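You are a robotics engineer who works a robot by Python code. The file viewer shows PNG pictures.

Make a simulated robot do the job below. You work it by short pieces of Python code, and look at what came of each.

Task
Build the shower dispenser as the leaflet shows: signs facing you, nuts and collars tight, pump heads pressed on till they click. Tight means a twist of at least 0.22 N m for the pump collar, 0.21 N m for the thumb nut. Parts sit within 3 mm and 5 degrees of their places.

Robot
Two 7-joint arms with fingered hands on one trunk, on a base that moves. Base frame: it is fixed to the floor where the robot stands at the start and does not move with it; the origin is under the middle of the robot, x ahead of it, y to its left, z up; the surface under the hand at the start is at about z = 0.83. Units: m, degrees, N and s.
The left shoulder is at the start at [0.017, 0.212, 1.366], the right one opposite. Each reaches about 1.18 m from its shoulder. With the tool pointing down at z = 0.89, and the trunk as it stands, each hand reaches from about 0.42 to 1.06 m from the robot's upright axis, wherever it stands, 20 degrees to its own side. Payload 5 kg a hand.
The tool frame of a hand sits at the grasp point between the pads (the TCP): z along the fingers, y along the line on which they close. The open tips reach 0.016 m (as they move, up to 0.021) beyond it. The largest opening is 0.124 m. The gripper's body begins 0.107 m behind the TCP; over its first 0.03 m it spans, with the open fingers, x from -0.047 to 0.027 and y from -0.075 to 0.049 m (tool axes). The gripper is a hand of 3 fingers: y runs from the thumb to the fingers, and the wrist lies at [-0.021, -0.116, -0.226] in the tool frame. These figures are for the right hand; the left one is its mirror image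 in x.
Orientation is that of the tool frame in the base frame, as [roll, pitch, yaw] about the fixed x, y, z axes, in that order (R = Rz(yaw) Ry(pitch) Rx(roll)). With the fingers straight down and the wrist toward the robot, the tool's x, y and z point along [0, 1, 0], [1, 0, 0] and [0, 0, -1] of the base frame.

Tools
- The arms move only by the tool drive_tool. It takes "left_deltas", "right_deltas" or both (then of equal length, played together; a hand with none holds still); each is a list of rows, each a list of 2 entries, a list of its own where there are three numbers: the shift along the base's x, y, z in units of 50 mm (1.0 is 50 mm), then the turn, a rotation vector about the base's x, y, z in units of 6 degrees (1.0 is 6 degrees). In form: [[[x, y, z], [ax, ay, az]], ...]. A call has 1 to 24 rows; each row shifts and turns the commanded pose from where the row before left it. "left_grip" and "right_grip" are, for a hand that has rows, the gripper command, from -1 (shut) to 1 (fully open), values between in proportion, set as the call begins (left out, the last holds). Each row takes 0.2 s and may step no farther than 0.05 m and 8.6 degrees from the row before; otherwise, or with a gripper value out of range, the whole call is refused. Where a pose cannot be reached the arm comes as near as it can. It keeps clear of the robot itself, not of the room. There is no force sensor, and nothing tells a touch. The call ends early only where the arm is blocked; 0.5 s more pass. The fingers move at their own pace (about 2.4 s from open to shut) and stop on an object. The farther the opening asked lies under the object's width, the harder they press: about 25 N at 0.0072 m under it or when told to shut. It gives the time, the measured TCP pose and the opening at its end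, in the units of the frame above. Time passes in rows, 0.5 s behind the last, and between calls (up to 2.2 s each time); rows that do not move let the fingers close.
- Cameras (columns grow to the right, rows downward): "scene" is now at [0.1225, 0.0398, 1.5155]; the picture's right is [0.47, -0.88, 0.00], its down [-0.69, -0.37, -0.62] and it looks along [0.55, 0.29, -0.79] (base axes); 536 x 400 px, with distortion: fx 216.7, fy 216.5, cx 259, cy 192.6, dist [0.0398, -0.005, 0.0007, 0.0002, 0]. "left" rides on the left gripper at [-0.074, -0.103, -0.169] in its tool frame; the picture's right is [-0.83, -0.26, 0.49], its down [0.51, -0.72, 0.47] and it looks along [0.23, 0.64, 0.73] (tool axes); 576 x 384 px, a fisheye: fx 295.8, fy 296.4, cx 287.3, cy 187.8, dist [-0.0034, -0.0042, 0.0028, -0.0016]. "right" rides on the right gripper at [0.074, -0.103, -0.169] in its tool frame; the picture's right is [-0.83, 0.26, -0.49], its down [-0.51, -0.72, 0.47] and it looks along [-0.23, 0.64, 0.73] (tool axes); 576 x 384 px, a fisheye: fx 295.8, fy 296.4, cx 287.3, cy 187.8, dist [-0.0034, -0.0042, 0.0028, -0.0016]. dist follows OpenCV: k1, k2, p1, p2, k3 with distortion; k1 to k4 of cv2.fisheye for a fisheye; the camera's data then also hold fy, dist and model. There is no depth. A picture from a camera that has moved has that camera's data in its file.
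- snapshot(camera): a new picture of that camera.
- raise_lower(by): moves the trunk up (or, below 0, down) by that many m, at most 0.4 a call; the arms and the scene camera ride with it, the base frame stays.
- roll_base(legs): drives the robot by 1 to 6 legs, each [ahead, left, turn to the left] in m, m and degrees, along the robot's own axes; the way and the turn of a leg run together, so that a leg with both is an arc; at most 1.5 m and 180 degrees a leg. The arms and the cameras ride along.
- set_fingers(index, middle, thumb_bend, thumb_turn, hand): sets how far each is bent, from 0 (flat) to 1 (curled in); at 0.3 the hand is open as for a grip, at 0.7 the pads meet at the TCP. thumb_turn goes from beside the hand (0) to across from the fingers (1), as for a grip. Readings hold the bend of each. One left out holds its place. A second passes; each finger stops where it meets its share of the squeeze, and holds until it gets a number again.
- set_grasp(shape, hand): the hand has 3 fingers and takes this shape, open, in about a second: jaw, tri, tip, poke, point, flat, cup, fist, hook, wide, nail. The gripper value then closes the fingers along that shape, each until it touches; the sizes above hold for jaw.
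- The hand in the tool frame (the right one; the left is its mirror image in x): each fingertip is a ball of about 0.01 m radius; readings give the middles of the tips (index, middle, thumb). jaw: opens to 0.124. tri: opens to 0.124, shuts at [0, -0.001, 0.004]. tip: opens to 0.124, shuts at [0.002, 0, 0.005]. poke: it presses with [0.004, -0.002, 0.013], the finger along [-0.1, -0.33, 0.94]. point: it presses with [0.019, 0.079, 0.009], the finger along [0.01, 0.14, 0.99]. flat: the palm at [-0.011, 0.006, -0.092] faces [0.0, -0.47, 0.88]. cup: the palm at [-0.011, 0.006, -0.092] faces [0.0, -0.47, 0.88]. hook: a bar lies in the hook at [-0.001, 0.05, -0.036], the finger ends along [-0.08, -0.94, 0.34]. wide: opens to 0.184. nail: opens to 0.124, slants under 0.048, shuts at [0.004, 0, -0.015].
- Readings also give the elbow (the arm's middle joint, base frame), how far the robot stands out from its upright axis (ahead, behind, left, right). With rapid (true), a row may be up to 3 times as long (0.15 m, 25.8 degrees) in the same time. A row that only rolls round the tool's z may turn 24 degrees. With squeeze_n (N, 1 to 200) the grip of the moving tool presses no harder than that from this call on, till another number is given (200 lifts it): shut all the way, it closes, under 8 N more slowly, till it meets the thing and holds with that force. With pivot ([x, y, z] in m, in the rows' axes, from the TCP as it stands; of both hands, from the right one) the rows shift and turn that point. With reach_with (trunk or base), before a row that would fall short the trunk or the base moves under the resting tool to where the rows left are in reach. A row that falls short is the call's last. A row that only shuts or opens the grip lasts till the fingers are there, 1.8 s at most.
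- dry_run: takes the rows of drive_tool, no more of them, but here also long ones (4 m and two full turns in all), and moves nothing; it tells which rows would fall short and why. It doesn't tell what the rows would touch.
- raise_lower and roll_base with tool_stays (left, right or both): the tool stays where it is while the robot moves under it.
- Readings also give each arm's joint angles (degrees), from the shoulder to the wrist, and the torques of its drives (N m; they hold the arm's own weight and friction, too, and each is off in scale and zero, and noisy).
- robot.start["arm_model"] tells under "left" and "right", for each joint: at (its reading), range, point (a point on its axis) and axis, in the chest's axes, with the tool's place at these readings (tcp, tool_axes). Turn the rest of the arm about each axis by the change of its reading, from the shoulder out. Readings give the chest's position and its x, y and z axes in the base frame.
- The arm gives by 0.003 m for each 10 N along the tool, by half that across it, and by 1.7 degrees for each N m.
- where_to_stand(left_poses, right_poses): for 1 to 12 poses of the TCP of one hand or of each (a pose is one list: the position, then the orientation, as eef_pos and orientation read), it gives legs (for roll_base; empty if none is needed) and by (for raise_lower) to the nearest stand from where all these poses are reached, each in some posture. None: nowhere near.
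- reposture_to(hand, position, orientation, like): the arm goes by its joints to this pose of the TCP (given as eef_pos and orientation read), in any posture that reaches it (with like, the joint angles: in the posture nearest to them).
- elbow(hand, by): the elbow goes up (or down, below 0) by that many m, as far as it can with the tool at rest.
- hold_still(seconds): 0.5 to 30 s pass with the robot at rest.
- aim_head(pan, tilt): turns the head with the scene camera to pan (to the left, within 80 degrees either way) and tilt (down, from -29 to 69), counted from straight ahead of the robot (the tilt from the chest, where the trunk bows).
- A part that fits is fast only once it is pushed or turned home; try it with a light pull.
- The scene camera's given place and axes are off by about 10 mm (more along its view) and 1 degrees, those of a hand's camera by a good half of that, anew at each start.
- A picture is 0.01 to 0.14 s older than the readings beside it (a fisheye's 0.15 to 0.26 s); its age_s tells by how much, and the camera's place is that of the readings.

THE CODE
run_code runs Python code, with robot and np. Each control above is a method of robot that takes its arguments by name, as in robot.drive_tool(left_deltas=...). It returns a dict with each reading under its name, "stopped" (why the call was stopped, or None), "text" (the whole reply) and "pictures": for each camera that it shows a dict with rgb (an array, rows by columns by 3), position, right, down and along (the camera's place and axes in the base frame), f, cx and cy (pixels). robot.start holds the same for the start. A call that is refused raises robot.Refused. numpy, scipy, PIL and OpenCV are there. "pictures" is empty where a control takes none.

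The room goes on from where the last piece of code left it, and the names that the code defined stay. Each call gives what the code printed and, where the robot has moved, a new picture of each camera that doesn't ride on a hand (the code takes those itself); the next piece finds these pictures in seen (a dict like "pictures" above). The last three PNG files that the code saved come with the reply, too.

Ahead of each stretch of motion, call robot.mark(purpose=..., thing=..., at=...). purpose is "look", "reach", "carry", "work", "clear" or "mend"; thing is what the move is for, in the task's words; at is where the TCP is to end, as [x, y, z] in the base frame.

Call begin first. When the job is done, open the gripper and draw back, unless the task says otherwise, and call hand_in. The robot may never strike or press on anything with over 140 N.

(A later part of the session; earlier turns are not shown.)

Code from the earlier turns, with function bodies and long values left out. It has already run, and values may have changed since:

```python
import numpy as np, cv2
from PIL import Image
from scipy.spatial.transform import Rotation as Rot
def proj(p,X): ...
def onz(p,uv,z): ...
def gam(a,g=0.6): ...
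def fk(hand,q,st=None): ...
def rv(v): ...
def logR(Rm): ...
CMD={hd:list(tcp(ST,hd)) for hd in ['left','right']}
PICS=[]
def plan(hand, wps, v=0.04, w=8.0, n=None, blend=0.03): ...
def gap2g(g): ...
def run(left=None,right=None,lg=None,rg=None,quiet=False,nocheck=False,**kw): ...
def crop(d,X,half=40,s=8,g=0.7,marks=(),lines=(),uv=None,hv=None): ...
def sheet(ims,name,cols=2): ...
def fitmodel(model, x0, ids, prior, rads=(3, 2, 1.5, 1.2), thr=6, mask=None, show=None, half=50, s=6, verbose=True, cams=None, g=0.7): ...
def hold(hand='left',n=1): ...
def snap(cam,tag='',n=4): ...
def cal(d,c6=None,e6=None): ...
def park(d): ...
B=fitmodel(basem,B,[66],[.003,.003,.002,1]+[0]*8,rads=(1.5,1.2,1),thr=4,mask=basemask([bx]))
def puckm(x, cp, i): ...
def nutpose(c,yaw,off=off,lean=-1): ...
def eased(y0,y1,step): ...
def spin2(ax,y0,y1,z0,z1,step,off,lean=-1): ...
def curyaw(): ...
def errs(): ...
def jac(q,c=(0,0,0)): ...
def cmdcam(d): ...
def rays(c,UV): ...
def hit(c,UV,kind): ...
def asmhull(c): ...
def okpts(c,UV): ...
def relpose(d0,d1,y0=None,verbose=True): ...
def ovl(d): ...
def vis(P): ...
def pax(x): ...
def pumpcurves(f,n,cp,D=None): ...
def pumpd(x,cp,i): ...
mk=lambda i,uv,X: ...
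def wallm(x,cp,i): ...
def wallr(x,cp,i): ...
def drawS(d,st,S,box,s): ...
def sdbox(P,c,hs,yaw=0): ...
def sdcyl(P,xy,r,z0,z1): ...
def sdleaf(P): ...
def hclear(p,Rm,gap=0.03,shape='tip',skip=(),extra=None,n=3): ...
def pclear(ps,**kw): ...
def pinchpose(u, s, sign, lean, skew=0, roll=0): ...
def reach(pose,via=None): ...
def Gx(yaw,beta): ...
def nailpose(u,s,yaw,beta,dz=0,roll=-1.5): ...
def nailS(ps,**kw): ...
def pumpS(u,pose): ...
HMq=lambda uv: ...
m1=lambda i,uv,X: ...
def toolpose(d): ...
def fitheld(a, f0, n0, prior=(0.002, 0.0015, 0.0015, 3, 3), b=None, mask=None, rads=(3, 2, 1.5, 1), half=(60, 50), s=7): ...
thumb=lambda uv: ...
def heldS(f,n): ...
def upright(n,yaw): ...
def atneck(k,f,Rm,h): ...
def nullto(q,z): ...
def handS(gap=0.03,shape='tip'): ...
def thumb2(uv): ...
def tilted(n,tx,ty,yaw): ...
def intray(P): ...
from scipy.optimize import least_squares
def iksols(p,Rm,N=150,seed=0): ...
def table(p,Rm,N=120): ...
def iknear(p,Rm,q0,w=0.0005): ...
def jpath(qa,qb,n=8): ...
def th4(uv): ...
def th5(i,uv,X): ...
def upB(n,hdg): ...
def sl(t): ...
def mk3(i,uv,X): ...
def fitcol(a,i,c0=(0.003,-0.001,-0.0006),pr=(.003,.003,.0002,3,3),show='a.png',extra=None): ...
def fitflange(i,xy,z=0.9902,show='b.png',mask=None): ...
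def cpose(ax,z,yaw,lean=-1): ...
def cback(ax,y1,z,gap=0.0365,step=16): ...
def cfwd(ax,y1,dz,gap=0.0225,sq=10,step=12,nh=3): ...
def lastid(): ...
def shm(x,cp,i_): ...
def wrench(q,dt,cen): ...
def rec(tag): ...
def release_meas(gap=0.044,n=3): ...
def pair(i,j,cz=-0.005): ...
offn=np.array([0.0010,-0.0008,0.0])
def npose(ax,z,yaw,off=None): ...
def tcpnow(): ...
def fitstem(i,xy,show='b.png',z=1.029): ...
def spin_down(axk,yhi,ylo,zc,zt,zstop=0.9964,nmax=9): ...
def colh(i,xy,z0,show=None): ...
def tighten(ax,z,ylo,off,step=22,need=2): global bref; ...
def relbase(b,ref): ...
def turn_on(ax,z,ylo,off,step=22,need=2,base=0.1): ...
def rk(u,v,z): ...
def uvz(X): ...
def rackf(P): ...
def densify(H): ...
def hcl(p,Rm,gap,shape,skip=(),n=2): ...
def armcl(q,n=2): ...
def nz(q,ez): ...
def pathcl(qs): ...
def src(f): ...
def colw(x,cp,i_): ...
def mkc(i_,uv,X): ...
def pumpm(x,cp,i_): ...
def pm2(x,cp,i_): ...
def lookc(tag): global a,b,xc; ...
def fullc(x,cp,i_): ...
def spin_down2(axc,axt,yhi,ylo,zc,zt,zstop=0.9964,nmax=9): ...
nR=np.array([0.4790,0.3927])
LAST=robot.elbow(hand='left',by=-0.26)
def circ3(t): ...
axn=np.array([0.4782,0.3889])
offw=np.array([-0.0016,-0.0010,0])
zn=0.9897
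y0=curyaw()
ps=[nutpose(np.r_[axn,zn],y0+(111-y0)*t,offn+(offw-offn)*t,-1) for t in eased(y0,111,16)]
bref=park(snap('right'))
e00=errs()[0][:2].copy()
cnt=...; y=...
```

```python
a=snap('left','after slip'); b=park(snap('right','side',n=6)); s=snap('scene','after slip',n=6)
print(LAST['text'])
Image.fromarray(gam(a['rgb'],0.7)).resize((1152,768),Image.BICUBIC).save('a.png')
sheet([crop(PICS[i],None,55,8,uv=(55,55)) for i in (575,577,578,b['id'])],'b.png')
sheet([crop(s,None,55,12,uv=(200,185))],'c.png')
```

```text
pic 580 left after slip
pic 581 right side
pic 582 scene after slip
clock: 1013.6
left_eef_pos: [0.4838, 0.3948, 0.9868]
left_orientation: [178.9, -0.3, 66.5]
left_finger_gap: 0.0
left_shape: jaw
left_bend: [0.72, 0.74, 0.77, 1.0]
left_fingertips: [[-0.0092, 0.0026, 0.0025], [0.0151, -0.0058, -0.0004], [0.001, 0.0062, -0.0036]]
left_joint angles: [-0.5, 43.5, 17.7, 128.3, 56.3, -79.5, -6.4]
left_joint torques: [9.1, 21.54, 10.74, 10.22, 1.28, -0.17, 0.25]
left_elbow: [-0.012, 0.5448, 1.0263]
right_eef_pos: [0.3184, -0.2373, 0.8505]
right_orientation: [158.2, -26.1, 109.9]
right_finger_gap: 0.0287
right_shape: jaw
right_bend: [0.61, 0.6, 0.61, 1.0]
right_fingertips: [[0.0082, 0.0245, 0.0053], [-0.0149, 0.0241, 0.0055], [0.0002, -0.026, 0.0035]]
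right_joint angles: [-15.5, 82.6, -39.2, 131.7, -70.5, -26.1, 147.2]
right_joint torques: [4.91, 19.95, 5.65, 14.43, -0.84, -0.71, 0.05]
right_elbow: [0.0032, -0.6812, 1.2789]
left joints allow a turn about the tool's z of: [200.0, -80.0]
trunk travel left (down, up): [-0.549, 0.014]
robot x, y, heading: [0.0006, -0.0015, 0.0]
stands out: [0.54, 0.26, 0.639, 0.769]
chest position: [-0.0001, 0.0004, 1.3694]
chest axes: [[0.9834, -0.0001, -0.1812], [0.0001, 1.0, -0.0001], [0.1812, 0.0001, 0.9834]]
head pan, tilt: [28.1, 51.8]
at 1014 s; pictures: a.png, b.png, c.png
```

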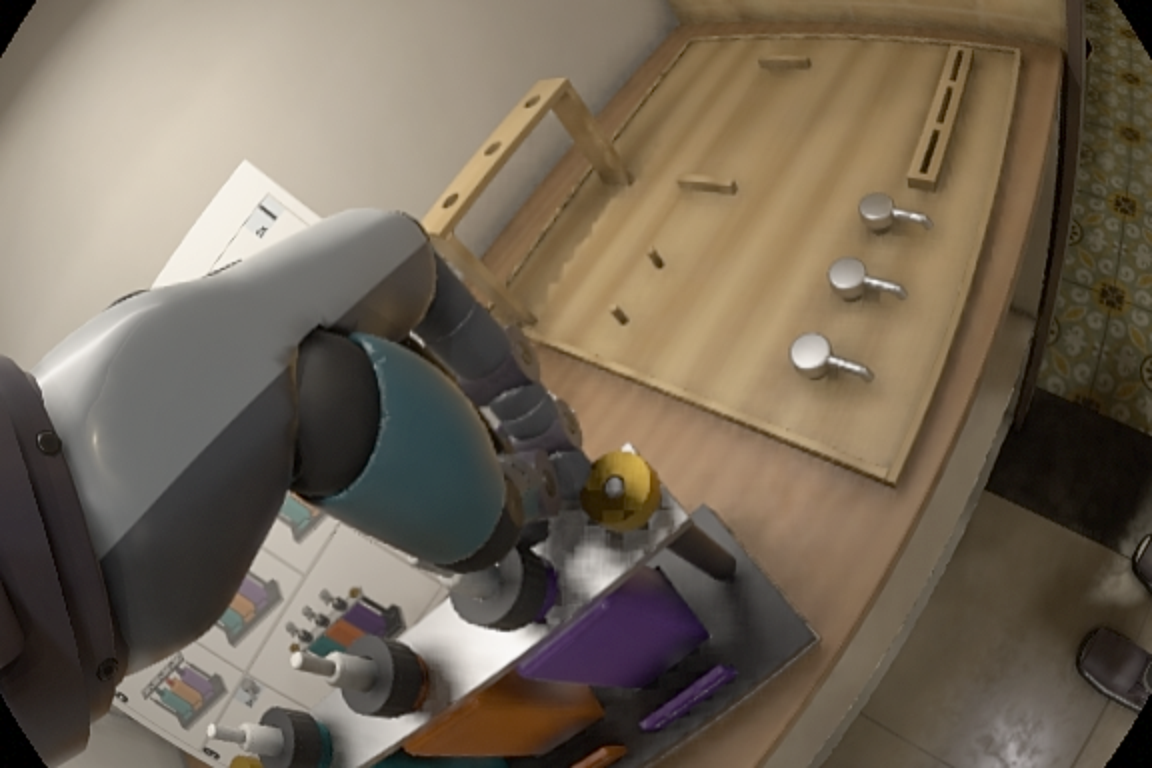

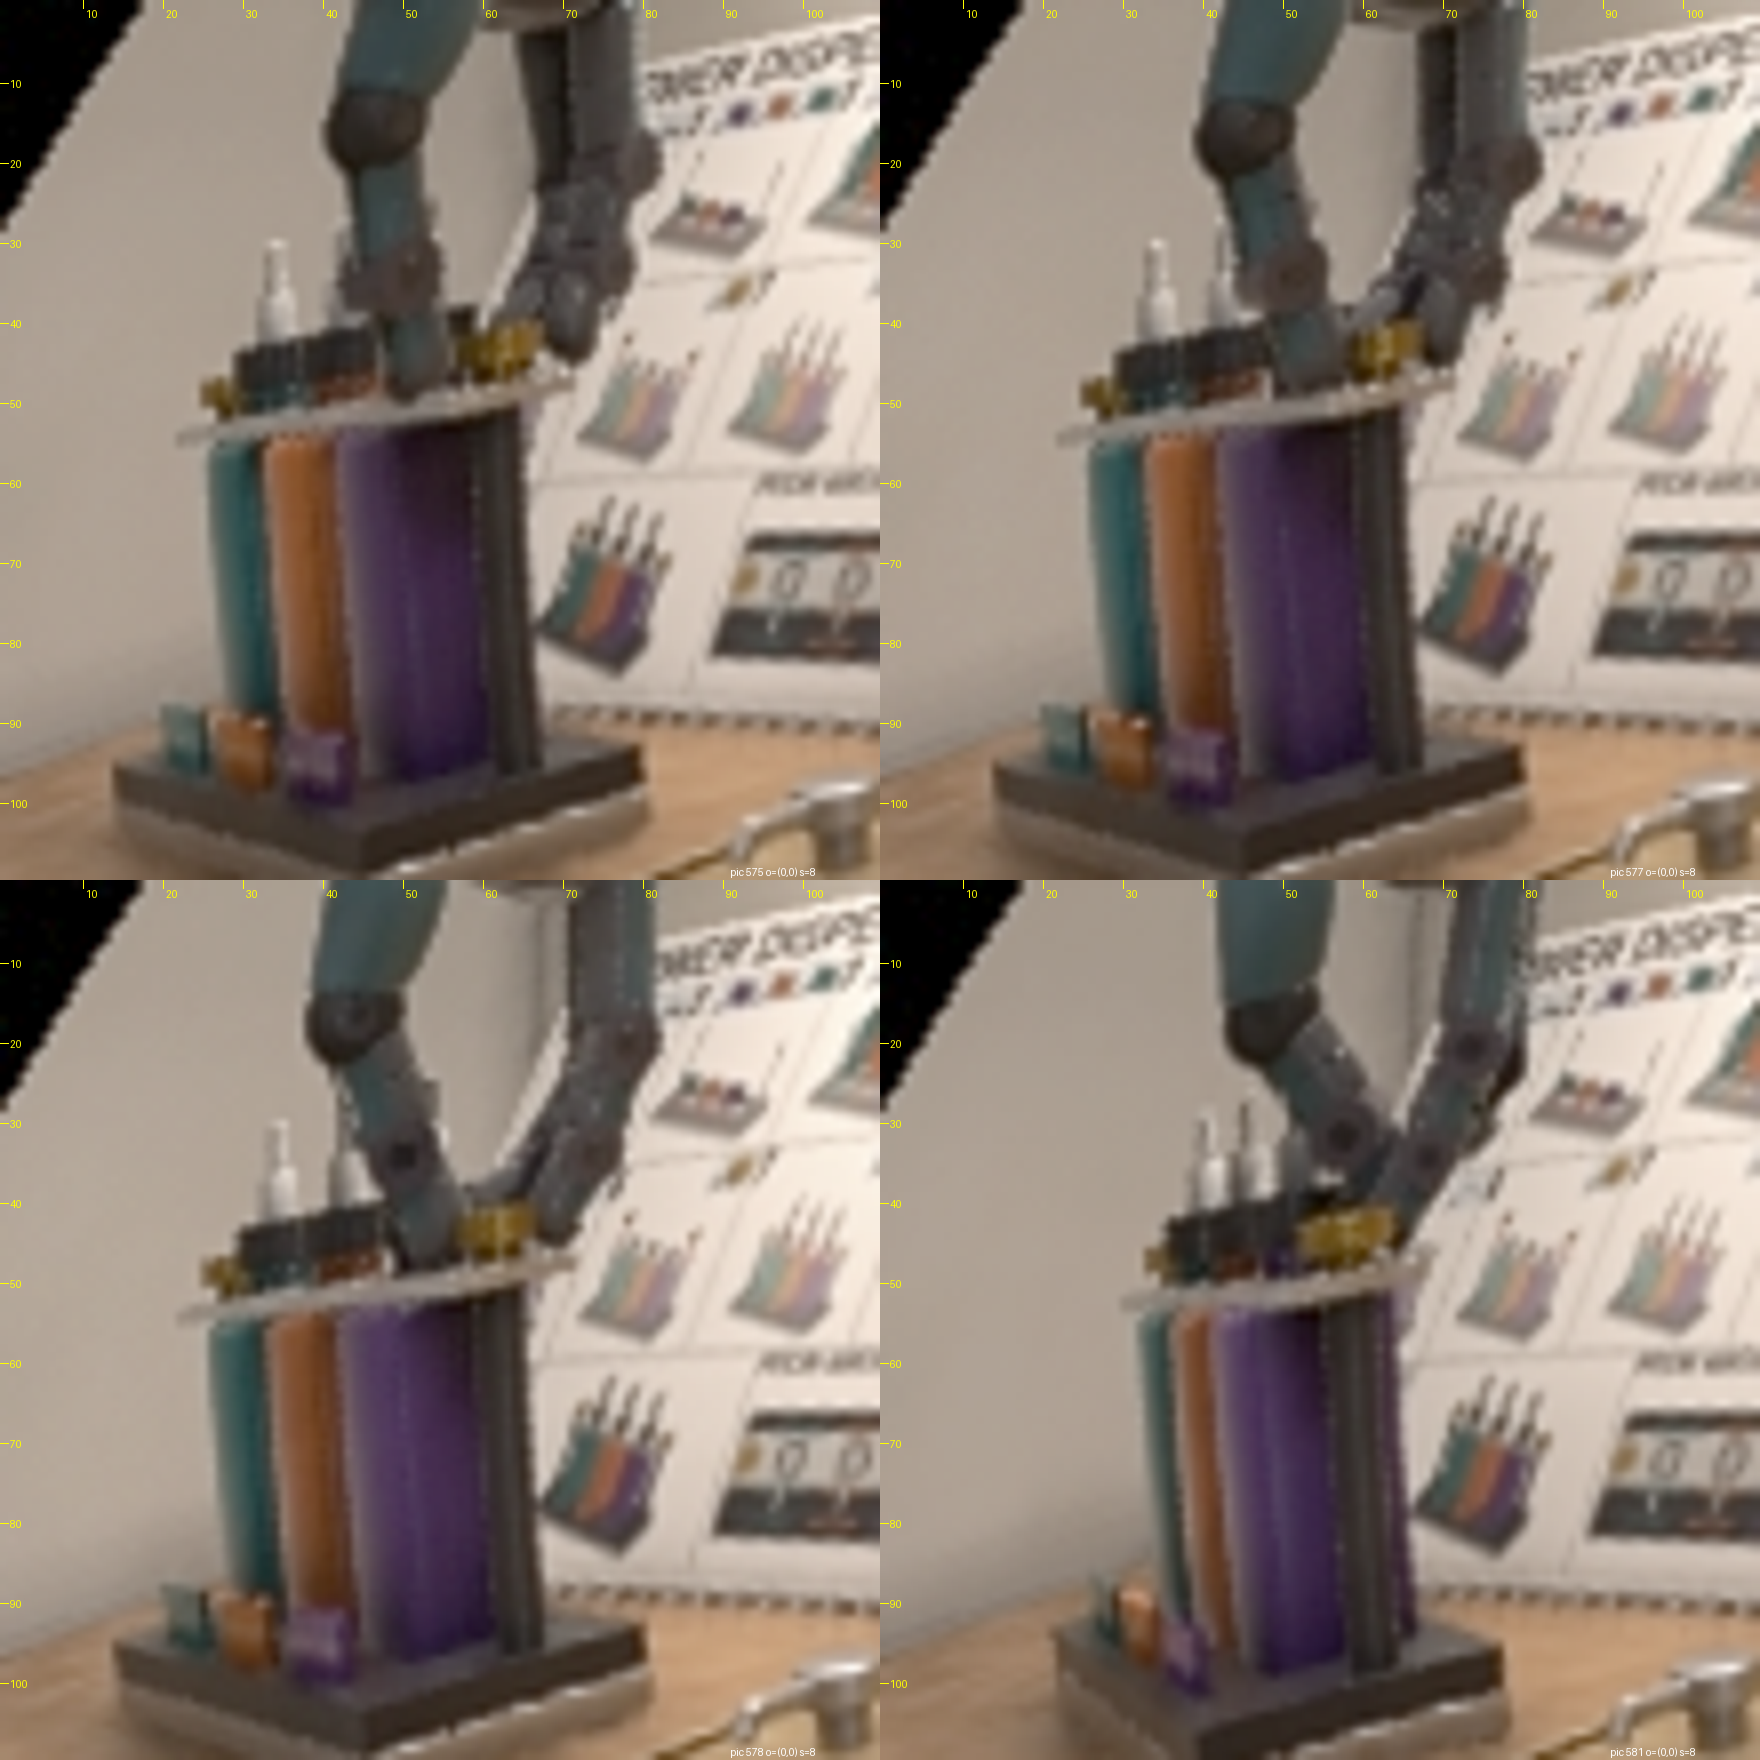

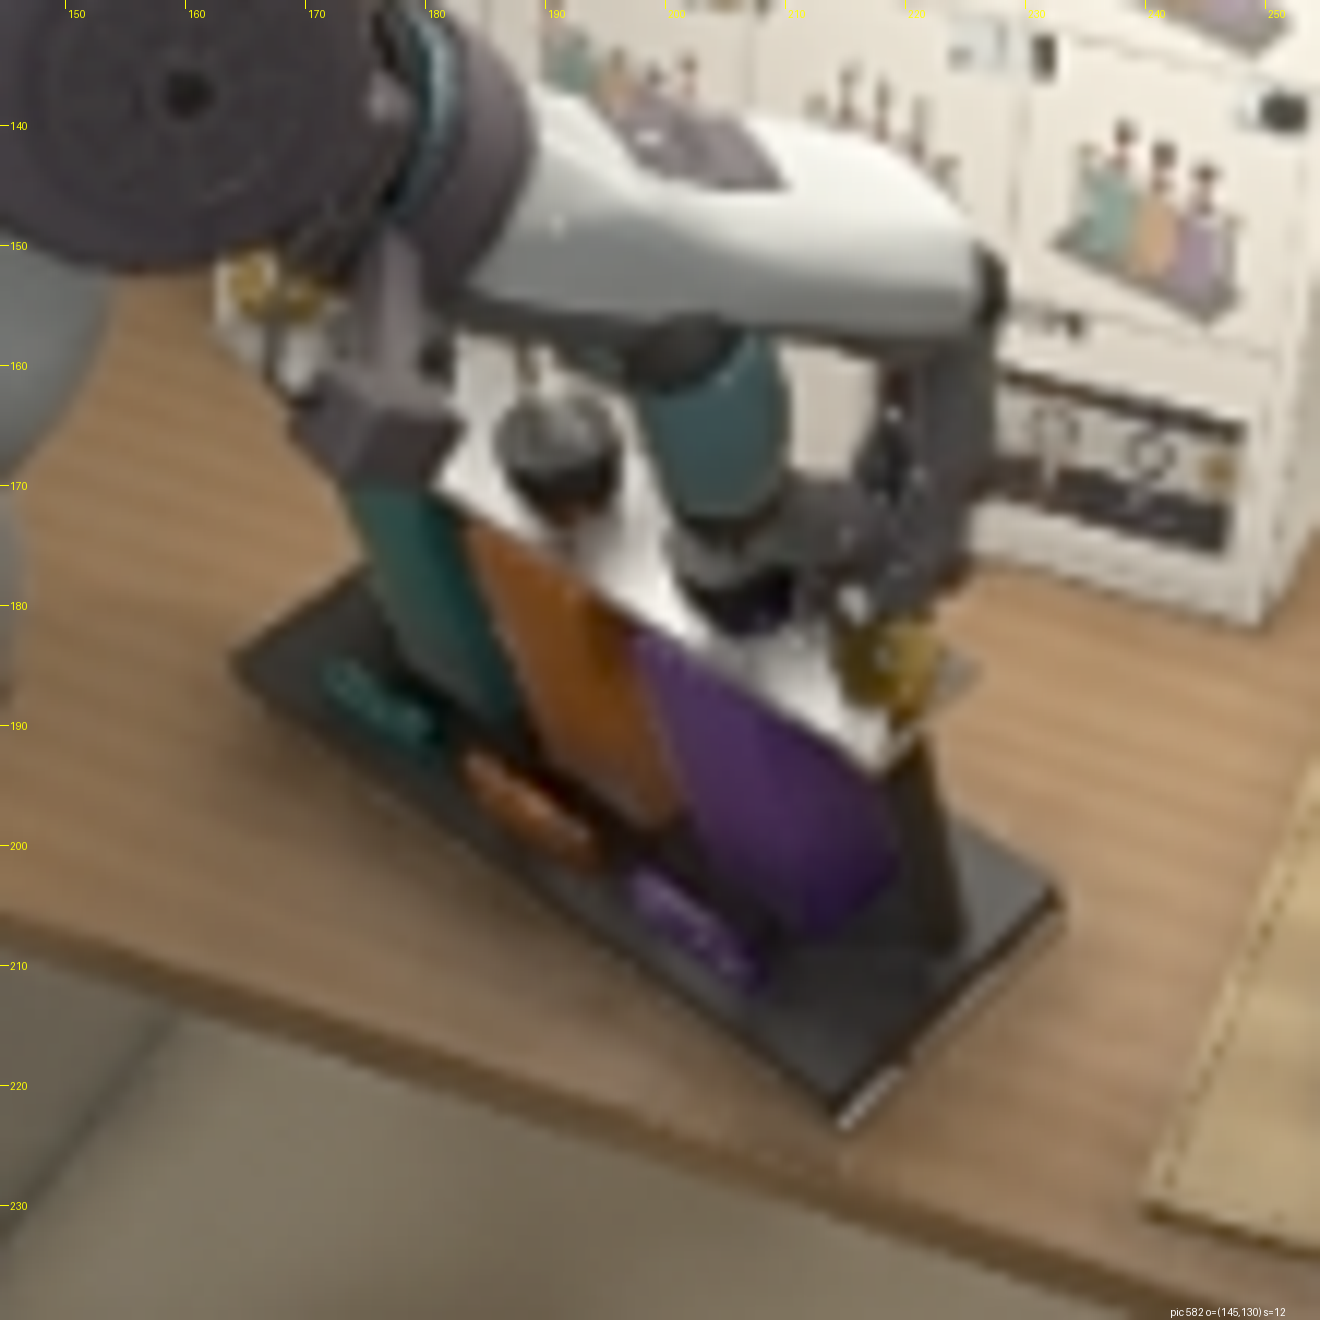

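```python
print(B); 
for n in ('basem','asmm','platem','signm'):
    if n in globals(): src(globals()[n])
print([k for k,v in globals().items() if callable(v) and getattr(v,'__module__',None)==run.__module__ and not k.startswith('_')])
sheet([crop(PICS[580],None,70,7,uv=(300,260)),crop(PICS[580],None,70,7,uv=(170,335),hv=50),crop(PICS[580],None,70,7,uv=(355,315))],'a.png')
```

```text
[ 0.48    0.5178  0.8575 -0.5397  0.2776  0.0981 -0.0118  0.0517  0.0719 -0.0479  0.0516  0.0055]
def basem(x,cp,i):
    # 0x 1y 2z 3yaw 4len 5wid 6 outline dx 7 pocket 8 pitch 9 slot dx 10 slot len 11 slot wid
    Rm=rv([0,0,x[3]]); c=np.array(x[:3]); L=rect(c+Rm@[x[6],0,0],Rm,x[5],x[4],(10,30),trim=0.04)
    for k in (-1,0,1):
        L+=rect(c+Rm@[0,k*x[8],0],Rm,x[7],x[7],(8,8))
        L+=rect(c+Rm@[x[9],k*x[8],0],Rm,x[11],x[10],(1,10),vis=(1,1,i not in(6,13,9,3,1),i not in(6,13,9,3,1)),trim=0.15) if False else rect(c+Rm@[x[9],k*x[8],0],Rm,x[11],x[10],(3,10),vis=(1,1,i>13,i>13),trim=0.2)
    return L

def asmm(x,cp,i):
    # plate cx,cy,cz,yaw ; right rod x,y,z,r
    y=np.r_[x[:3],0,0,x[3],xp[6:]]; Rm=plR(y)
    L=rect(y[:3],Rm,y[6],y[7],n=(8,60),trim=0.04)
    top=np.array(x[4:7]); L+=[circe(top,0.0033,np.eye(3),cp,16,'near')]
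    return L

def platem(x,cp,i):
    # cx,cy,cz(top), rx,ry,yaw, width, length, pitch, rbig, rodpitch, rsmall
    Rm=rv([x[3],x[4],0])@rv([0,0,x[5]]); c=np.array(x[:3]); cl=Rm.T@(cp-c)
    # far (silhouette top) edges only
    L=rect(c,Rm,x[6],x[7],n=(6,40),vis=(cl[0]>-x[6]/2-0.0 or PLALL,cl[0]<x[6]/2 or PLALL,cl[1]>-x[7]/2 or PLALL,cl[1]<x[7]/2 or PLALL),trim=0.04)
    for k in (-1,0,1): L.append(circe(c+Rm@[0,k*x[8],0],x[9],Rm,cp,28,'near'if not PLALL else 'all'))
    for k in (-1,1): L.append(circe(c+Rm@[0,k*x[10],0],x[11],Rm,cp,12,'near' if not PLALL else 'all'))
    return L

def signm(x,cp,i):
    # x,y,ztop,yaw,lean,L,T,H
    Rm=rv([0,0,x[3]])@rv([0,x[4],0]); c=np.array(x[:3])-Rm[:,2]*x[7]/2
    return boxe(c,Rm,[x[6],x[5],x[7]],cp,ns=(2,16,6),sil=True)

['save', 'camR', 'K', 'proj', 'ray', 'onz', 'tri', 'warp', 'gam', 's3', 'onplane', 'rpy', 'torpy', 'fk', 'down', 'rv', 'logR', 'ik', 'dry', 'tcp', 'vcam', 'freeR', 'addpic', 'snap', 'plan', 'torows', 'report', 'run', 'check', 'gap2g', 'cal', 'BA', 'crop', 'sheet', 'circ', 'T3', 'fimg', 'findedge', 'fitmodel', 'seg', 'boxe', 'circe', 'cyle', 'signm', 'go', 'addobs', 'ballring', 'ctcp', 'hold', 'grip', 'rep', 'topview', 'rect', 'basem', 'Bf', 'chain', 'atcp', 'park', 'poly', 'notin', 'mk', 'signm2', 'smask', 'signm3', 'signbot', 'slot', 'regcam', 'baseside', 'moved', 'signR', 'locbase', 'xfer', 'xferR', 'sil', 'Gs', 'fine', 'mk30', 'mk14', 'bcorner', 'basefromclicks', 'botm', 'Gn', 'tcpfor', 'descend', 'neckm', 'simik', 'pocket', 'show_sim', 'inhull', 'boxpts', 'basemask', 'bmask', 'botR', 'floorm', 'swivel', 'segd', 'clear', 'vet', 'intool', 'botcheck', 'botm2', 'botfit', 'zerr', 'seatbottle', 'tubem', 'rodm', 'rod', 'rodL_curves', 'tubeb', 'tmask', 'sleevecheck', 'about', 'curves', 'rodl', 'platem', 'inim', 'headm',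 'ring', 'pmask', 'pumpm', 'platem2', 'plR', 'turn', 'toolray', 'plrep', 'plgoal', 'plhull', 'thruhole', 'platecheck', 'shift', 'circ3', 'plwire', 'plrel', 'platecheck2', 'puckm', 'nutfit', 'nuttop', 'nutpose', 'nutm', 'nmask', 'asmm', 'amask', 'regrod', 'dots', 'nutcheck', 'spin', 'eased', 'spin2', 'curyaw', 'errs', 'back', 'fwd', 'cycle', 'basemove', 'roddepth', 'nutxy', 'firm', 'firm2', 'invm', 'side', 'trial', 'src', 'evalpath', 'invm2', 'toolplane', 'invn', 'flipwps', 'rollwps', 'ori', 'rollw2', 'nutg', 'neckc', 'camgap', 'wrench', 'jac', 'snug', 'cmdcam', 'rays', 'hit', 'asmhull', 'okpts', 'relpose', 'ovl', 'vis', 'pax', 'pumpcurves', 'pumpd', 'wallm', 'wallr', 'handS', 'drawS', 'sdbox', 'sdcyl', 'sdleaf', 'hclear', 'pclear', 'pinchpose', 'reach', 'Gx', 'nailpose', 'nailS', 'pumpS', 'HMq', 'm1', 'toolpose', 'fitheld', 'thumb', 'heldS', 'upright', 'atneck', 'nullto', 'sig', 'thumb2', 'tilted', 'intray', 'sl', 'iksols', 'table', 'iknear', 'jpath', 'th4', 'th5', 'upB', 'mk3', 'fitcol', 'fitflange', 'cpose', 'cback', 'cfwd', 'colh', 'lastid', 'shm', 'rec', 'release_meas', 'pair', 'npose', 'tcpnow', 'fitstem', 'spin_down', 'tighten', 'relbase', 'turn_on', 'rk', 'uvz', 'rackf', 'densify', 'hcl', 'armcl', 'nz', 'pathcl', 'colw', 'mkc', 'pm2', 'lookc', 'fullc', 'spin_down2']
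at 1014 s; pictures: a.png
```

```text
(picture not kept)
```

```python
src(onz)
c=cal(PICS[580])
obs=[('nutR',(306.8,242.8),0.987),('stemM',(147.7,329.7),1.029),('stemL',(105.3,364.8),1.029),('baseBR',(351.3,251.5),0.8575),('baseFR',(407.5,318.3),0.8575)]
for n,uv,z in obs: print(n,onz(c,uv,z))
loc={'nutR':(0,-0.125,0.987),'stemM':(0,0,1.029),'stemL':(0,0.072,1.029),'baseBR':(B[6]+B[5]/2,-B[4]/2,0.8575),'baseFR':(B[6]-B[5]/2,-B[4]/2,0.8575)}
def AX(x,l): 
    return np.r_[x[0],x[1],0.83+x[3]]+rv([x[4],x[5],0])@rv([0,0,x[2]])@(np.array(l)-[0,0,0.83]).T if np.ndim(l)==1 else np.r_[x[0],x[1],0.83+x[3]]+(np.array(l)-[0,0,0.83])@(rv([x[4],x[5],0])@rv([0,0,x[2]])).T
def f(x): return np.r_[np.concatenate([proj(c,AX(x,loc[n]))-uv for n,uv,z in obs]),x[3]/0.001,x[4]/1,x[5]/1]
so=least_squares(f,[0.49,0.50,-12,0,0,0],x_scale=[.001,.001,1,.001,1,1]); print(so.x,so.fun.round(1))
AS=so.x.copy()
p,Rm=tcpnow(); print('tips',[(p+Rm@np.array(t)).round(4) for t in LAST['left_fingertips']])
print('nut',AX(AS,loc['nutR']),'colR',AX(AS,(0,-0.072,0.994)))
```

```text
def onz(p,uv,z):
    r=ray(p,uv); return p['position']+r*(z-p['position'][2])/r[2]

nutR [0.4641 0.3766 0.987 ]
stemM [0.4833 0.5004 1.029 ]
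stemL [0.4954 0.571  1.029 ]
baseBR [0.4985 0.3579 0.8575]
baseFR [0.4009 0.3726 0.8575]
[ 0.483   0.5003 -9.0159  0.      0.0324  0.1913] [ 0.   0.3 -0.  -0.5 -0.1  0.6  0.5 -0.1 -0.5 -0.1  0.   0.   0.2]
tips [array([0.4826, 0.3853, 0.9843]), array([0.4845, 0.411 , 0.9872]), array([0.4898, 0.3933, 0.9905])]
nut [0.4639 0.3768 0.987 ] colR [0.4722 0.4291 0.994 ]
at 1014 s; pictures: none, as the robot has not moved
```

```python
p0,R0=CMD['left']; p0=p0.copy()
robot.mark(purpose='mend',thing='hand off the dispenser',at=(p0+[0.012,0,0.035]).round(4).tolist())
ps=plan('left',[(p0+[0.009,-0.0012,0.001],R0),(p0+[0.012,-0.002,0.012],R0),(p0+[0.012,-0.004,0.036],R0)],v=0.008,blend=0.003)
run(left=ps+[ps[-1]]*2)
a=snap('left','out'); b=park(snap('right','side',n=6))
sheet([crop(PICS[i],None,55,8,uv=(55,55)) for i in (581,b['id'])],'b.png')
Image.fromarray(gam(a['rgb'],0.7)).resize((1152,768),Image.BICUBIC).save('a.png')
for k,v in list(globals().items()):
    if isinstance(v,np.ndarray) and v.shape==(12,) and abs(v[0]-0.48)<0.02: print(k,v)
```

```text
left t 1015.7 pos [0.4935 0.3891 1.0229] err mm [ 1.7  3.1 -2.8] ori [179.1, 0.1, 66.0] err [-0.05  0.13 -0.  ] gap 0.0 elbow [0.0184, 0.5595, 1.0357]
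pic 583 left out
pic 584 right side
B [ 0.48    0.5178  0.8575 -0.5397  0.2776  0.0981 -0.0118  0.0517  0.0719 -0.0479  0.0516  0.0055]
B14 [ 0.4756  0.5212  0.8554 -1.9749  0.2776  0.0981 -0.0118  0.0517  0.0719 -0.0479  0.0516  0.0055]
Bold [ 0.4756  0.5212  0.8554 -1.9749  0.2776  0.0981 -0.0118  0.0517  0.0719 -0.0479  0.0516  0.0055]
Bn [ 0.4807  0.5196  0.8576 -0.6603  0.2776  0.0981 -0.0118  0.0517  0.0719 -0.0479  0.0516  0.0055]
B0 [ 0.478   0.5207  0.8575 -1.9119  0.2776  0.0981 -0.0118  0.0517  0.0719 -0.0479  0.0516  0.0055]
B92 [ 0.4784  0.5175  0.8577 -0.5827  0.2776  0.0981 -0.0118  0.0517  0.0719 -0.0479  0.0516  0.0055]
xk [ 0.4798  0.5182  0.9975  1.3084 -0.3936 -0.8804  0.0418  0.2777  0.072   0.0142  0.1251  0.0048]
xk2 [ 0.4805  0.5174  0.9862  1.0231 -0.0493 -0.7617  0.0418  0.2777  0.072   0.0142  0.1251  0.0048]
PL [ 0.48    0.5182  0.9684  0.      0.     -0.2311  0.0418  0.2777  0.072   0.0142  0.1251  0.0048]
at 1016 s; pictures: scene, b.png, a.png
```

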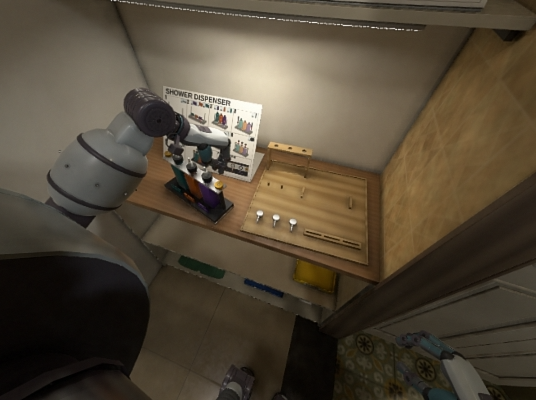

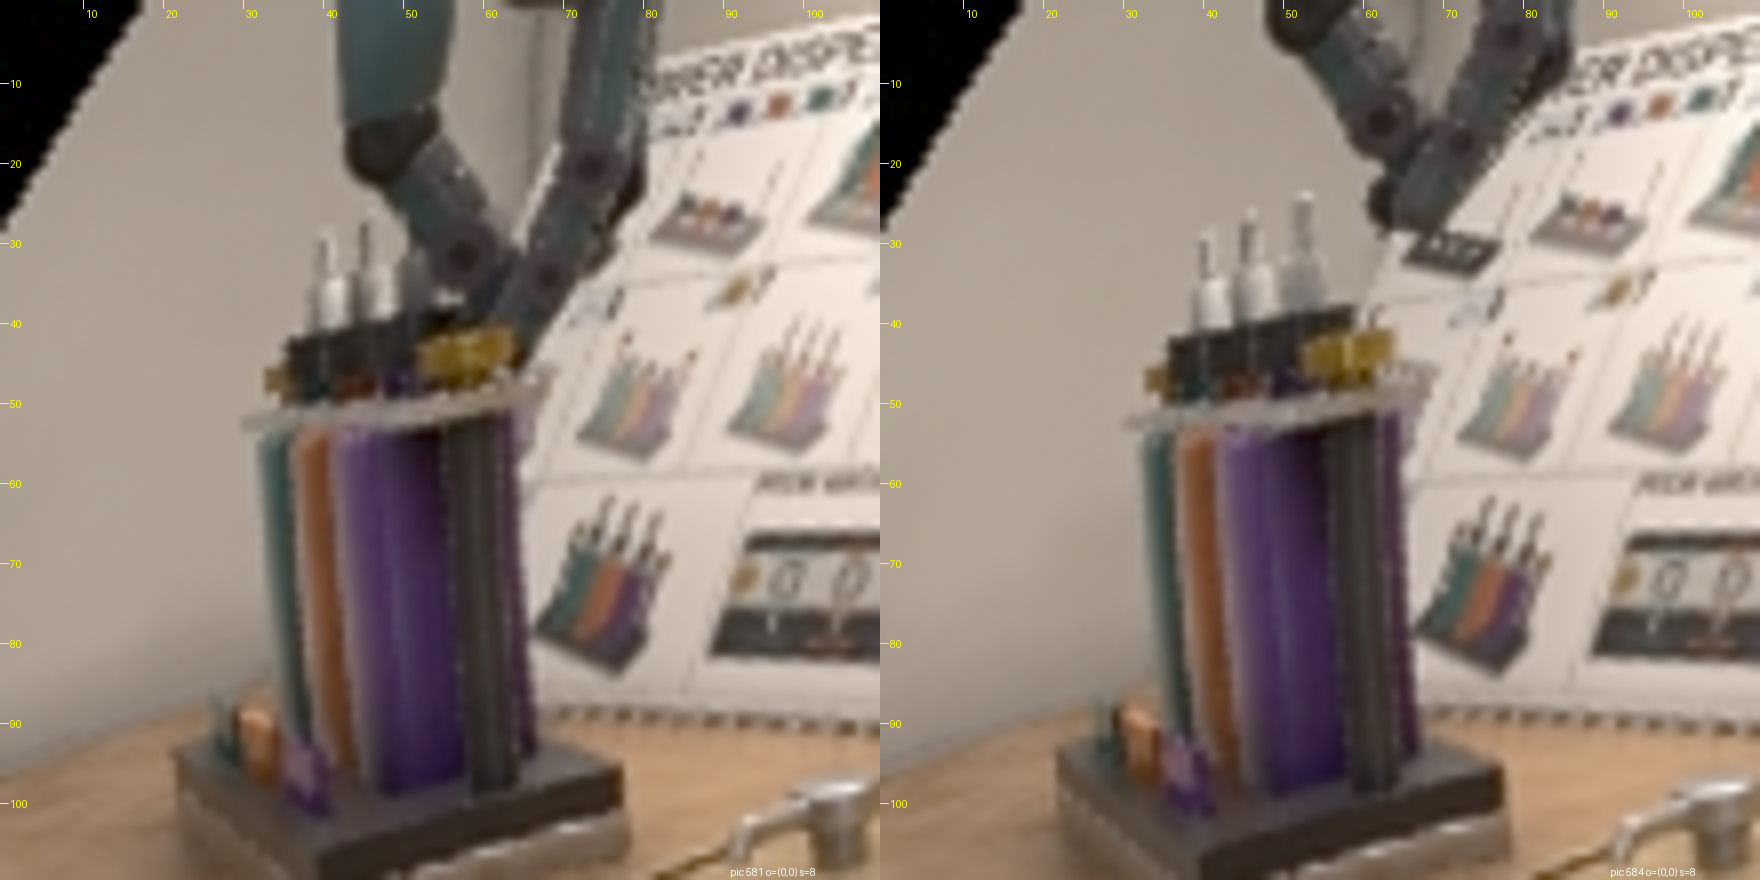

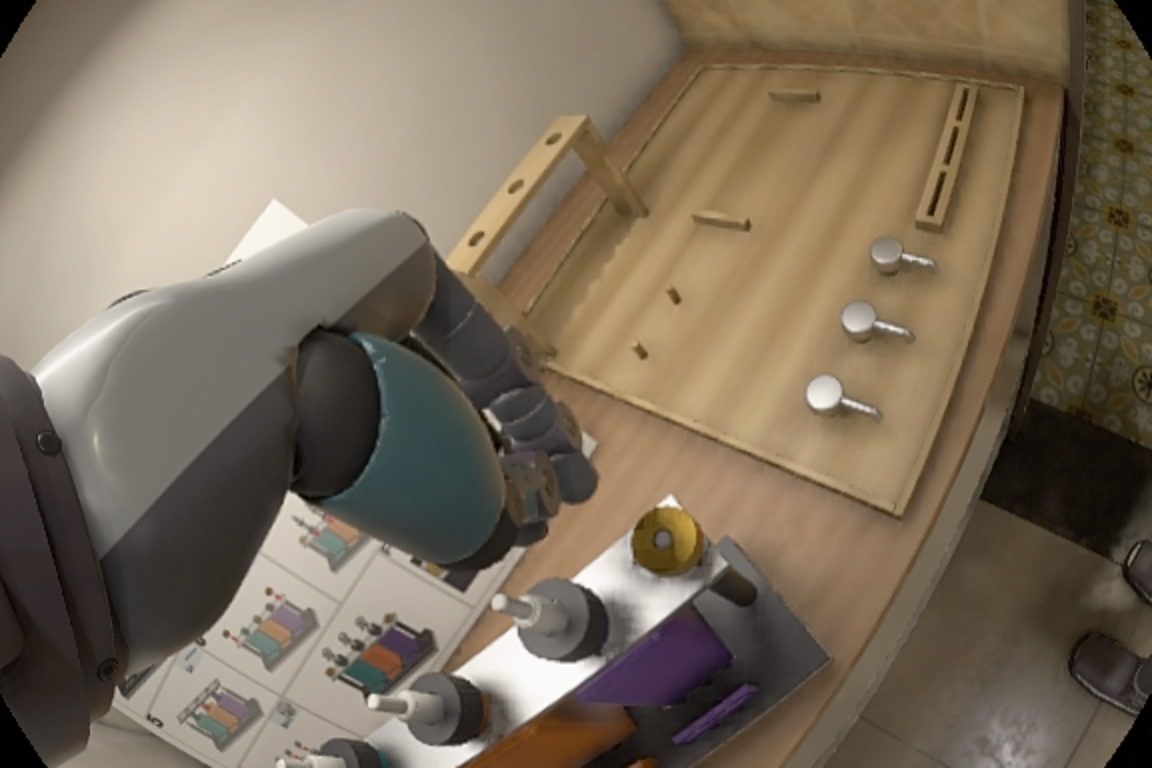

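```python
for i,j in ((447,448),(456,457),(495,496),(545,546),(552,553),(563,564),(572,573)):
    try: relpose(PICS[j],PICS[i])
    except Exception as e: print(i,j,e)
def feats(s):
    q=np.array(s['left_joint angles']); p,Rm,P_,A_=fk('left',q,s); z=np.array([0,0,1.])
    F=[]
    for j in (4,5,6):
        f=[A_[j]@np.cross(Rm[:,k],z) for k in range(3)]+[1.0]
        if j==4: f+= [A_[j]@np.cross(A_[5],z),A_[j]@np.cross(np.cross(A_[4],A_[5]),z)]
        F.append(f)
    return F
ALL=[(i,d) for i,d in (PICS.items() if isinstance(PICS,dict) else enumerate(PICS)) if 'left_joint torques' in d['st'] and 'cmd' in d]
seen_t=set(); free=[]
for i,d in ALL:
    s=d['st']
    if s['clock'] in seen_t: continue
    seen_t.add(s['clock'])
    if s['left_finger_gap']>0.0335 and s['left_finger_gap']<0.048 and i>200: free.append((i,s))
print(len(free))
GW=[]
for k in range(3):
    X=np.array([feats(s)[k] for i,s in free]); y=np.array([s['left_joint torques'][4+k] for i,s in free])
    w=least_squares(lambda w:X@w-y,np.zeros(X.shape[1]),loss='soft_l1',f_scale=0.1).x; GW.append(w); r=X@w-y
    print(k,w.round(2),'rms',r.std().round(3),'mad',np.median(np.abs(r)).round(3))
```

```text
448 -> 447 mm [ 0.6   1.47 -0.13] deg [ 0.16 -0.41  0.93] sd 0.074 {'leaf': 68, 'floor': 8, 'tray': 19} med 0.02
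457 -> 456 mm [1.65 5.01 0.38] deg [ 0.23 -0.64  1.03] sd 0.065 {'leaf': 81, 'floor': 11, 'tray': 6} med 0.03
496 -> 495 mm [-0.99  0.3   0.13] deg [-0.03 -0.08  2.41] sd 0.013 {'floor': 198, 'tray': 13} med 0.04
546 -> 545 mm [ 0.11  0.81 -0.1 ] deg [-0.03  0.02  0.89] sd 0.013 {'floor': 191, 'tray': 32} med 0.03
553 -> 552 mm [ 2.17  4.41 -0.5 ] deg [ 0.05 -0.04  0.84] sd 0.031 {'floor': 35, 'tray': 67} med 0.04
564 -> 563 mm [ 0.1   0.28 -0.1 ] deg [-0.01 -0.02  1.63] sd 0.017 {'floor': 128, 'tray': 58} med 0.04
573 -> 572 mm [-1.14 -0.94  0.49] deg [-0.08  0.14  1.36] sd 0.018 {'floor': 119, 'tray': 55} med 0.04
71
0 [-0.23  1.28  1.6   0.05 -0.04  0.06] rms 0.1 mad 0.039
1 [-0.14  1.15  1.33 -0.16] rms 0.203 mad 0.043
2 [-0.14  0.65  0.74  0.12] rms 0.036 mad 0.027
at 1016 s; pictures: none, as the robot has not moved
```

```python
def wr(s,cen=None):
    q=np.array(s['left_joint angles']); p,Rm,P_,A_=fk('left',q,s); F=feats(s)
    dt=np.array([s['left_joint torques'][4+k]-np.dot(F[k],GW[k]) for k in range(3)])
    c3=circ3(s['left_fingertips']) if cen is None else cen
    c=p+Rm@[c3[0]/1000,c3[1]/1000,0.004]
    Jt=np.array([np.r_[np.cross(A_[k],c-P_[k]),A_[k]] for k in (4,5,6)])
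    sd=np.array([0.1,0.1,0.04]); pr=np.array([20,20,3,0.06,0.06,3])
    A=np.vstack([Jt/sd[:,None],np.diag(1/pr)]); w=np.linalg.lstsq(A,np.r_[dt/sd,np.zeros(6)],rcond=None)[0]; C=np.linalg.inv(A.T@A)
    return dt,w,np.sqrt(C[5,5])
seen_t=set()
for i,d in ALL:
    s=d['st']; p=np.array(s['left_eef_pos'])
    if s['clock'] in seen_t: continue
    seen_t.add(s['clock'])
    if abs(p[0]-0.48)<0.012 and 0.98<p[2]<0.996 and s['left_shape']=='jaw' and 0.005<s['left_finger_gap']<0.027 and i>220:
        dt,w,sdz=wr(s); Rm=Rot.from_euler('xyz',s['left_orientation'],degrees=True).as_matrix(); e=logR(Rm@d['cmd']['left'][1].T)
        print(i,'y%.3f'%p[1],'yaw %4.0f'%s['left_orientation'][2],'lag %4.1f'%e[2],'dt',dt.round(2),'Ft',(Rm.T@w[:3]).round(1),'Mz %.2f +-%.2f'%(w[5],sdz),circ3(s['left_fingertips']),'th',s['left_fingertips'][2][0])
```

```text
6 [ 2.1  0.8 21.9] th 0.0013
227 y0.394 yaw   -7 lag  0.2 dt [-0.42 -0.9   0.01] Ft [-2.5 -2.9 -0. ] Mz -0.08 +-0.06 [ 2.8  0.9 20.2] th 0.0002
228 y0.396 yaw  -12 lag  0.4 dt [-0.04 -0.87 -0.03] Ft [-2.8 -1.1 -0. ] Mz -0.18 +-0.06 [ 4.3  1.1 20.6] th -0.0007
229 y0.396 yaw  -17 lag  0.4 dt [ 0.45 -0.75 -0.01] Ft [-2.8  1.4 -0. ] Mz -0.20 +-0.06 [ 4.3  1.1 20.6] th -0.0007
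230 y0.395 yaw  -22 lag  0.3 dt [ 0.42 -0.22 -0.12] Ft [-0.6  1.6  0. ] Mz -0.22 +-0.06 [ 4.4 -0.3 21.2] th -0.0012
232 y0.387 yaw   92 lag  0.1 dt [-0.61 -0.16 -0.23] Ft [2.6 0.7 0. ] Mz -0.15 +-0.06 [ 5.6 -1.4 21.5] th -0.003
233 y0.387 yaw   85 lag  0.6 dt [-0.62  0.2  -0.23] Ft [2.2 1.8 0. ] Mz -0.20 +-0.06 [ 4.9 -1.2 20.9] th -0.0042
234 y0.387 yaw   76 lag  0.4 dt [-1.65 -0.2  -0.44] Ft [6.7 1.1 0. ] Mz -0.18 +-0.06 [ 5.7 -1.3 21.2] th -0.0042
235 y0.389 yaw   68 lag  0.5 dt [-1.28  0.25 -0.4 ] Ft [5.2 1.7 0. ] Mz -0.24 +-0.06 [ 5.7 -0.2 20.5] th -0.0007
236 y0.386 yaw   61 lag  0.7 dt [-2.34  0.63 -0.58] Ft [9.8 2.4 0. ] Mz -0.20 +-0.06 [ 6.5 -0.6 20.5] th -0.0007
237 y0.386 yaw   50 lag  0.3 dt [-2.33  0.61 -0.68] Ft [10.  -0.1 -0. ] Mz -0.28 +-0.06 [ 8.8 -0.8 21.2] th -0.0025
238 y0.386 yaw   40 lag  0.5 dt [-2.64  0.81 -0.72] Ft [11.2 -2.1  0. ] Mz -0.22 +-0.06 [ 8.2 -1.4 20.7] th -0.0034
293 y0.639 yaw   95 lag -0.4 dt [ 0.27 -0.14  0.05] Ft [-1.1 -0.6 -0. ] Mz 0.01 +-0.06 [ 3.4  0.4 22.7] th 0.0002
295 y0.642 yaw    3 lag -0.1 dt [ 0.17  0.05 -0.02] Ft [0.3 0.7 0. ] Mz -0.03 +-0.06 [ 3.  -0.7 23. ] th -0.0003
300 y0.639 yaw  168 lag -0.1 dt [0.08 0.14 0.01] Ft [-0.6 -0.2  0. ] Mz -0.02 +-0.06 [ 3.6  0.4 25.8] th -0.0004
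320 y0.640 yaw  107 lag -0.3 dt [-0.29  0.17 -0.1 ] Ft [0.9 1.1 0. ] Mz -0.10 +-0.06 [ 2.6  0.3 21.1] th -0.0024
321 y0.640 yaw   99 lag  0.1 dt [-0.15  0.43 -0.14] Ft [0.4 1.9 0. ] Mz -0.20 +-0.06 [ 2.6  0.2 21.1] th -0.0037
322 y0.639 yaw   91 lag  0.0 dt [-0.66  0.51 -0.29] Ft [2.8 2.3 0. ] Mz -0.26 +-0.06 [ 1.5  0.1 20.6] th -0.0037
323 y0.639 yaw   83 lag -0.1 dt [-1.05  0.6  -0.29] Ft [4.7 1.8 0. ] Mz -0.13 +-0.06 [ 4.4 -0.5 20.7] th -0.0019
324 y0.639 yaw   75 lag  0.3 dt [-0.75  0.52 -0.4 ] Ft [3.8 1.2 0. ] Mz -0.31 +-0.06 [ 4.4 -0.5 20.7] th -0.0019
326 y0.638 yaw   67 lag -0.1 dt [-1.68  1.17 -0.54] Ft [8.3 0.9 0. ] Mz -0.22 +-0.06 [ 4.2 -0.3 20.8] th -0.0034
327 y0.637 yaw   59 lag  0.0 dt [-2.5   2.13 -0.74] Ft [13.1  0.4 -0. ] Mz -0.18 +-0.06 [ 8.2 -0.5 20.5] th -0.0012
330 y0.639 yaw   84 lag -0.1 dt [-0.12 -0.09 -0.  ] Ft [ 0.4 -0.5 -0. ] Mz 0.03 +-0.06 [ 1.8  0.2 21. ] th 0.0007
331 y0.639 yaw   48 lag -0.4 dt [-0.73  0.89 -0.3 ] Ft [ 4.7  0.  -0. ] Mz -0.12 +-0.06 [ 4.3  0.4 20.6] th -0.0065
441 y0.590 yaw  128 lag  0.0 dt [-0.07  0.09  0.05] Ft [-0.2  0.5  0. ] Mz 0.04 +-0.06 [ 2.4 -1.2 23.9] th 0.0003
442 y0.590 yaw  109 lag  0.8 dt [ 0.02  0.22 -0.13] Ft [-0.1  0.8  0. ] Mz -0.19 +-0.06 [ 0.5 -1.9 23.8] th -0.0064
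444 y0.588 yaw   91 lag  0.7 dt [ 0.02  0.02 -0.39] Ft [0.5 0.  0. ] Mz -0.47 +-0.06 [ 3.1 -1.8 24. ] th -0.0054
445 y0.589 yaw   73 lag  0.8 dt [ 1.09 -0.45 -0.13] Ft [-4.2 -0.3 -0. ] Mz -0.41 +-0.06 [ 0.9 -1.4 23.7] th 0.0076
451 y0.643 yaw  122 lag  0.1 dt [ 0.91 -0.03  0.1 ] Ft [-2.8 -2.3 -0. ] Mz 0.00 +-0.06 [ 0.2 -1.6 21.2] th 0.0016
452 y0.644 yaw  105 lag  0.7 dt [ 1.9  -0.23  0.03] Ft [-6.6 -3.2 -0.1] Mz -0.28 +-0.06 [-2.  -1.7 21. ] th -0.0036
453 y0.644 yaw   87 lag  0.7 dt [ 1.74 -0.47 -0.02] Ft [-6.7 -1.1 -0. ] Mz -0.40 +-0.06 [-2.  -1.4 21.3] th -0.0036
455 y0.646 yaw   70 lag  1.5 dt [ 2.47 -1.81  0.14] Ft [-11.3  -1.5  -0.1] Mz -0.45 +-0.06 [-5.7 -0.4 21.8] th 0.0028
476 y0.518 yaw  138 lag  0.1 dt [ 0.03  0.02 -0.  ] Ft [-0.1 -0.1 -0. ] Mz -0.01 +-0.06 [ 3.5 -0.3 23.9] th 0.0001
477 y0.516 yaw  116 lag -0.1 dt [-0.06  0.03 -0.04] Ft [0.2 0.2 0. ] Mz -0.05 +-0.06 [ 2.9 -1.  23.9] th -0.0016
478 y0.515 yaw   94 lag  0.3 dt [-0.15  0.33  0.06] Ft [-0.   1.7  0. ] Mz 0.04 +-0.06 [ 2.4 -0.2 23.6] th -0.0004
481 y0.516 yaw   72 lag -0.1 dt [-0.31  0.75 -0.01] Ft [1.5 3.1 0. ] Mz 0.01 +-0.06 [ 2.4 -0.2 23.6] th -0.0004
482 y0.516 yaw   50 lag  0.3 dt [-0.19  0.92 -0.11] Ft [2.5 3.  0. ] Mz -0.05 +-0.06 [ 2.4 -0.2 23.6] th -0.0004
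483 y0.515 yaw   28 lag  0.1 dt [0.03 0.09 0.03] Ft [0.2 0.3 0. ] Mz 0.04 +-0.06 [ 2.4 -0.2 23.6] th -0.0004
488 y0.518 yaw  138 lag -0.0 dt [-0.05  0.03  0.03] Ft [-0.1  0.2  0. ] Mz 0.02 +-0.06 [ 1.5  0.1 24.7] th 0.0003
489 y0.517 yaw  116 lag -0.3 dt [-0.66  0.71  0.14] Ft [-0.7  4.4  0. ] Mz 0.05 +-0.06 [ 2.  -0.4 24.1] th -0.002
490 y0.518 yaw   94 lag  0.1 dt [-0.42  0.61  0.01] Ft [0.5 3.3 0. ] Mz -0.03 +-0.06 [ 1.3 -0.3 23.7] th -0.0048
491 y0.518 yaw   72 lag  0.3 dt [ 0.24  0.85 -0.2 ] Ft [-0.8  3.8  0. ] Mz -0.38 +-0.07 [ 0.3  0.9 23.2] th -0.0047
492 y0.514 yaw   51 lag  0.6 dt [-0.33  0.94 -0.44] Ft [3.3 3.2 0. ] Mz -0.43 +-0.06 [ 4.4 -0.2 23.4] th -0.0032
493 y0.518 yaw   29 lag  1.1 dt [-0.09  1.24 -0.58] Ft [4.9 3.5 0. ] Mz -0.53 +-0.06 [ 2.2  1.1 23.5] th 0.0006
532 y0.446 yaw  138 lag  0.1 dt [ 0.18 -0.    0.01] Ft [-0.1 -0.8 -0. ] Mz 0.02 +-0.06 [ 3.2  0.9 24.5] th -0.0004
533 y0.444 yaw  114 lag  0.2 dt [-0.25  0.43  0.04] Ft [-1.   1.9  0. ] Mz -0.04 +-0.06 [ 2.8  0.6 23.2] th -0.0005
534 y0.445 yaw   90 lag  0.1 dt [-0.51  0.54 -0.01] Ft [0.6 3.4 0. ] Mz -0.05 +-0.06 [ 2.  -0.  24.5] th -0.0001
535 y0.444 yaw   66 lag  0.1 dt [-0.09  0.4   0.04] Ft [0.3 1.8 0. ] Mz 0.04 +-0.07 [ 3.3  0.6 23.3] th 0.0001
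536 y0.445 yaw   42 lag  0.2 dt [ 0.01  0.22 -0.04] Ft [0.4 0.9 0. ] Mz -0.05 +-0.07 [ 3.4  1.  23.6] th 0.0001
539 y0.445 yaw  138 lag -0.3 dt [-0.04 -0.01  0.01] Ft [0.  0.2 0. ] Mz 0.01 +-0.06 [ 2.5  2.1 24. ] th 0.0003
540 y0.444 yaw  116 lag  0.1 dt [-0.35  0.66  0.04] Ft [-1.7  2.6  0. ] Mz -0.10 +-0.06 [ 2.3  1.3 24.2] th -0.0007
541 y0.443 yaw   94 lag  0.1 dt [-0.45  1.02  0.13] Ft [-1.3  5.   0. ] Mz -0.01 +-0.06 [ 2.3  0.7 24.7] th -0.001
542 y0.443 yaw   72 lag  0.2 dt [-0.13  0.73 -0.06] Ft [0.  3.2 0. ] Mz -0.15 +-0.07 [ 1.1  1.3 23.6] th -0.0017
543 y0.445 yaw   50 lag  0.2 dt [ 0.27  0.71 -0.12] Ft [-0.3  3.7  0. ] Mz -0.25 +-0.07 [ 0.8  1.  23.2] th -0.0046
544 y0.445 yaw   43 lag  0.6 dt [ 0.27  0.56 -0.25] Ft [0.  3.5 0. ] Mz -0.39 +-0.07 [ 0.7  0.3 23.8] th -0.005
548 y0.445 yaw  112 lag  0.0 dt [-0.03  0.05 -0.01] Ft [-0.1  0.2  0. ] Mz -0.02 +-0.06 [ 2.5 -1.3 23.9] th -0.0008
549 y0.446 yaw   98 lag  0.5 dt [-0.09  0.13 -0.21] Ft [0.2 0.3 0. ] Mz -0.27 +-0.06 [ 0.3 -0.6 23.4] th -0.0042
550 y0.446 yaw   85 lag  0.6 dt [ 0.7   0.9  -0.06] Ft [-4.2  1.  -0. ] Mz -0.35 +-0.06 [ 0.4 -0.5 23.8] th -0.004
551 y0.449 yaw   71 lag  0.8 dt [2.71 0.75 0.27] Ft [-13.    0.1  -0.1] Mz -0.42 +-0.07 [-2.6 -0.5 23.3] th 0.006
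558 y0.392 yaw  112 lag -0.1 dt [ 0.29 -0.34 -0.01] Ft [-0.3 -1.9 -0. ] Mz 0.01 +-0.06 [ 1.3 -1.2 23.2] th 0.0001
559 y0.393 yaw   98 lag  0.1 dt [0.79 0.27 0.03] Ft [-3.  -0.1 -0. ] Mz -0.14 +-0.06 [ 0.4 -0.8 20.8] th -0.0035
560 y0.393 yaw   84 lag  0.2 dt [ 1.32 -0.23 -0.03] Ft [-4.3 -1.9 -0. ] Mz -0.26 +-0.06 [-0.1 -0.7 20.3] th -0.0057
561 y0.392 yaw   70 lag  0.1 dt [ 0.33  0.26 -0.07] Ft [-0.9  1.2  0. ] Mz -0.17 +-0.06 [ 1.3 -0.1 19. ] th -0.0054
562 y0.392 yaw   56 lag  0.4 dt [ 0.33  0.3  -0.05] Ft [-0.7  1.7  0. ] Mz -0.14 +-0.06 [ 0.8 -0.5 18.8] th -0.0086
568 y0.390 yaw  113 lag  0.3 dt [-0.83  0.48  0.04] Ft [1.4 3.7 0. ] Mz 0.06 +-0.06 [ 2.5  0.3 21.4] th 0.0006
569 y0.392 yaw   95 lag  0.1 dt [ 0.35 -0.07 -0.11] Ft [-0.8 -0.8 -0. ] Mz -0.17 +-0.06 [ 1.6  0.  21. ] th -0.0034
570 y0.388 yaw   77 lag  0.4 dt [-1.42  0.72 -0.12] Ft [5.1 3.6 0. ] Mz 0.07 +-0.06 [ 3.8  1.  17.9] th -0.0026
571 y0.390 yaw   59 lag  0.2 dt [-1.02  0.3  -0.31] Ft [4.4 0.3 0. ] Mz -0.15 +-0.06 [ 3.2  0.5 18.1] th -0.0073
576 y0.396 yaw  111 lag -0.3 dt [0.26 0.25 0.11] Ft [-1.5  0.3 -0. ] Mz 0.04 +-0.06 [-2.9 -0.7 20.9] th 0.0008
577 y0.396 yaw   97 lag  0.6 dt [0.83 0.34 0.02] Ft [-3.2  0.1 -0. ] Mz -0.17 +-0.06 [-3.  -0.5 20.6] th -0.0031
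578 y0.396 yaw   81 lag -0.2 dt [2.3 0.6 0.7] Ft [-9.8  1.4 -0. ] Mz 0.28 +-0.06 [-2.5 -0.  18. ] th 0.0029
at 1016 s; pictures: none, as the robot has not moved
```

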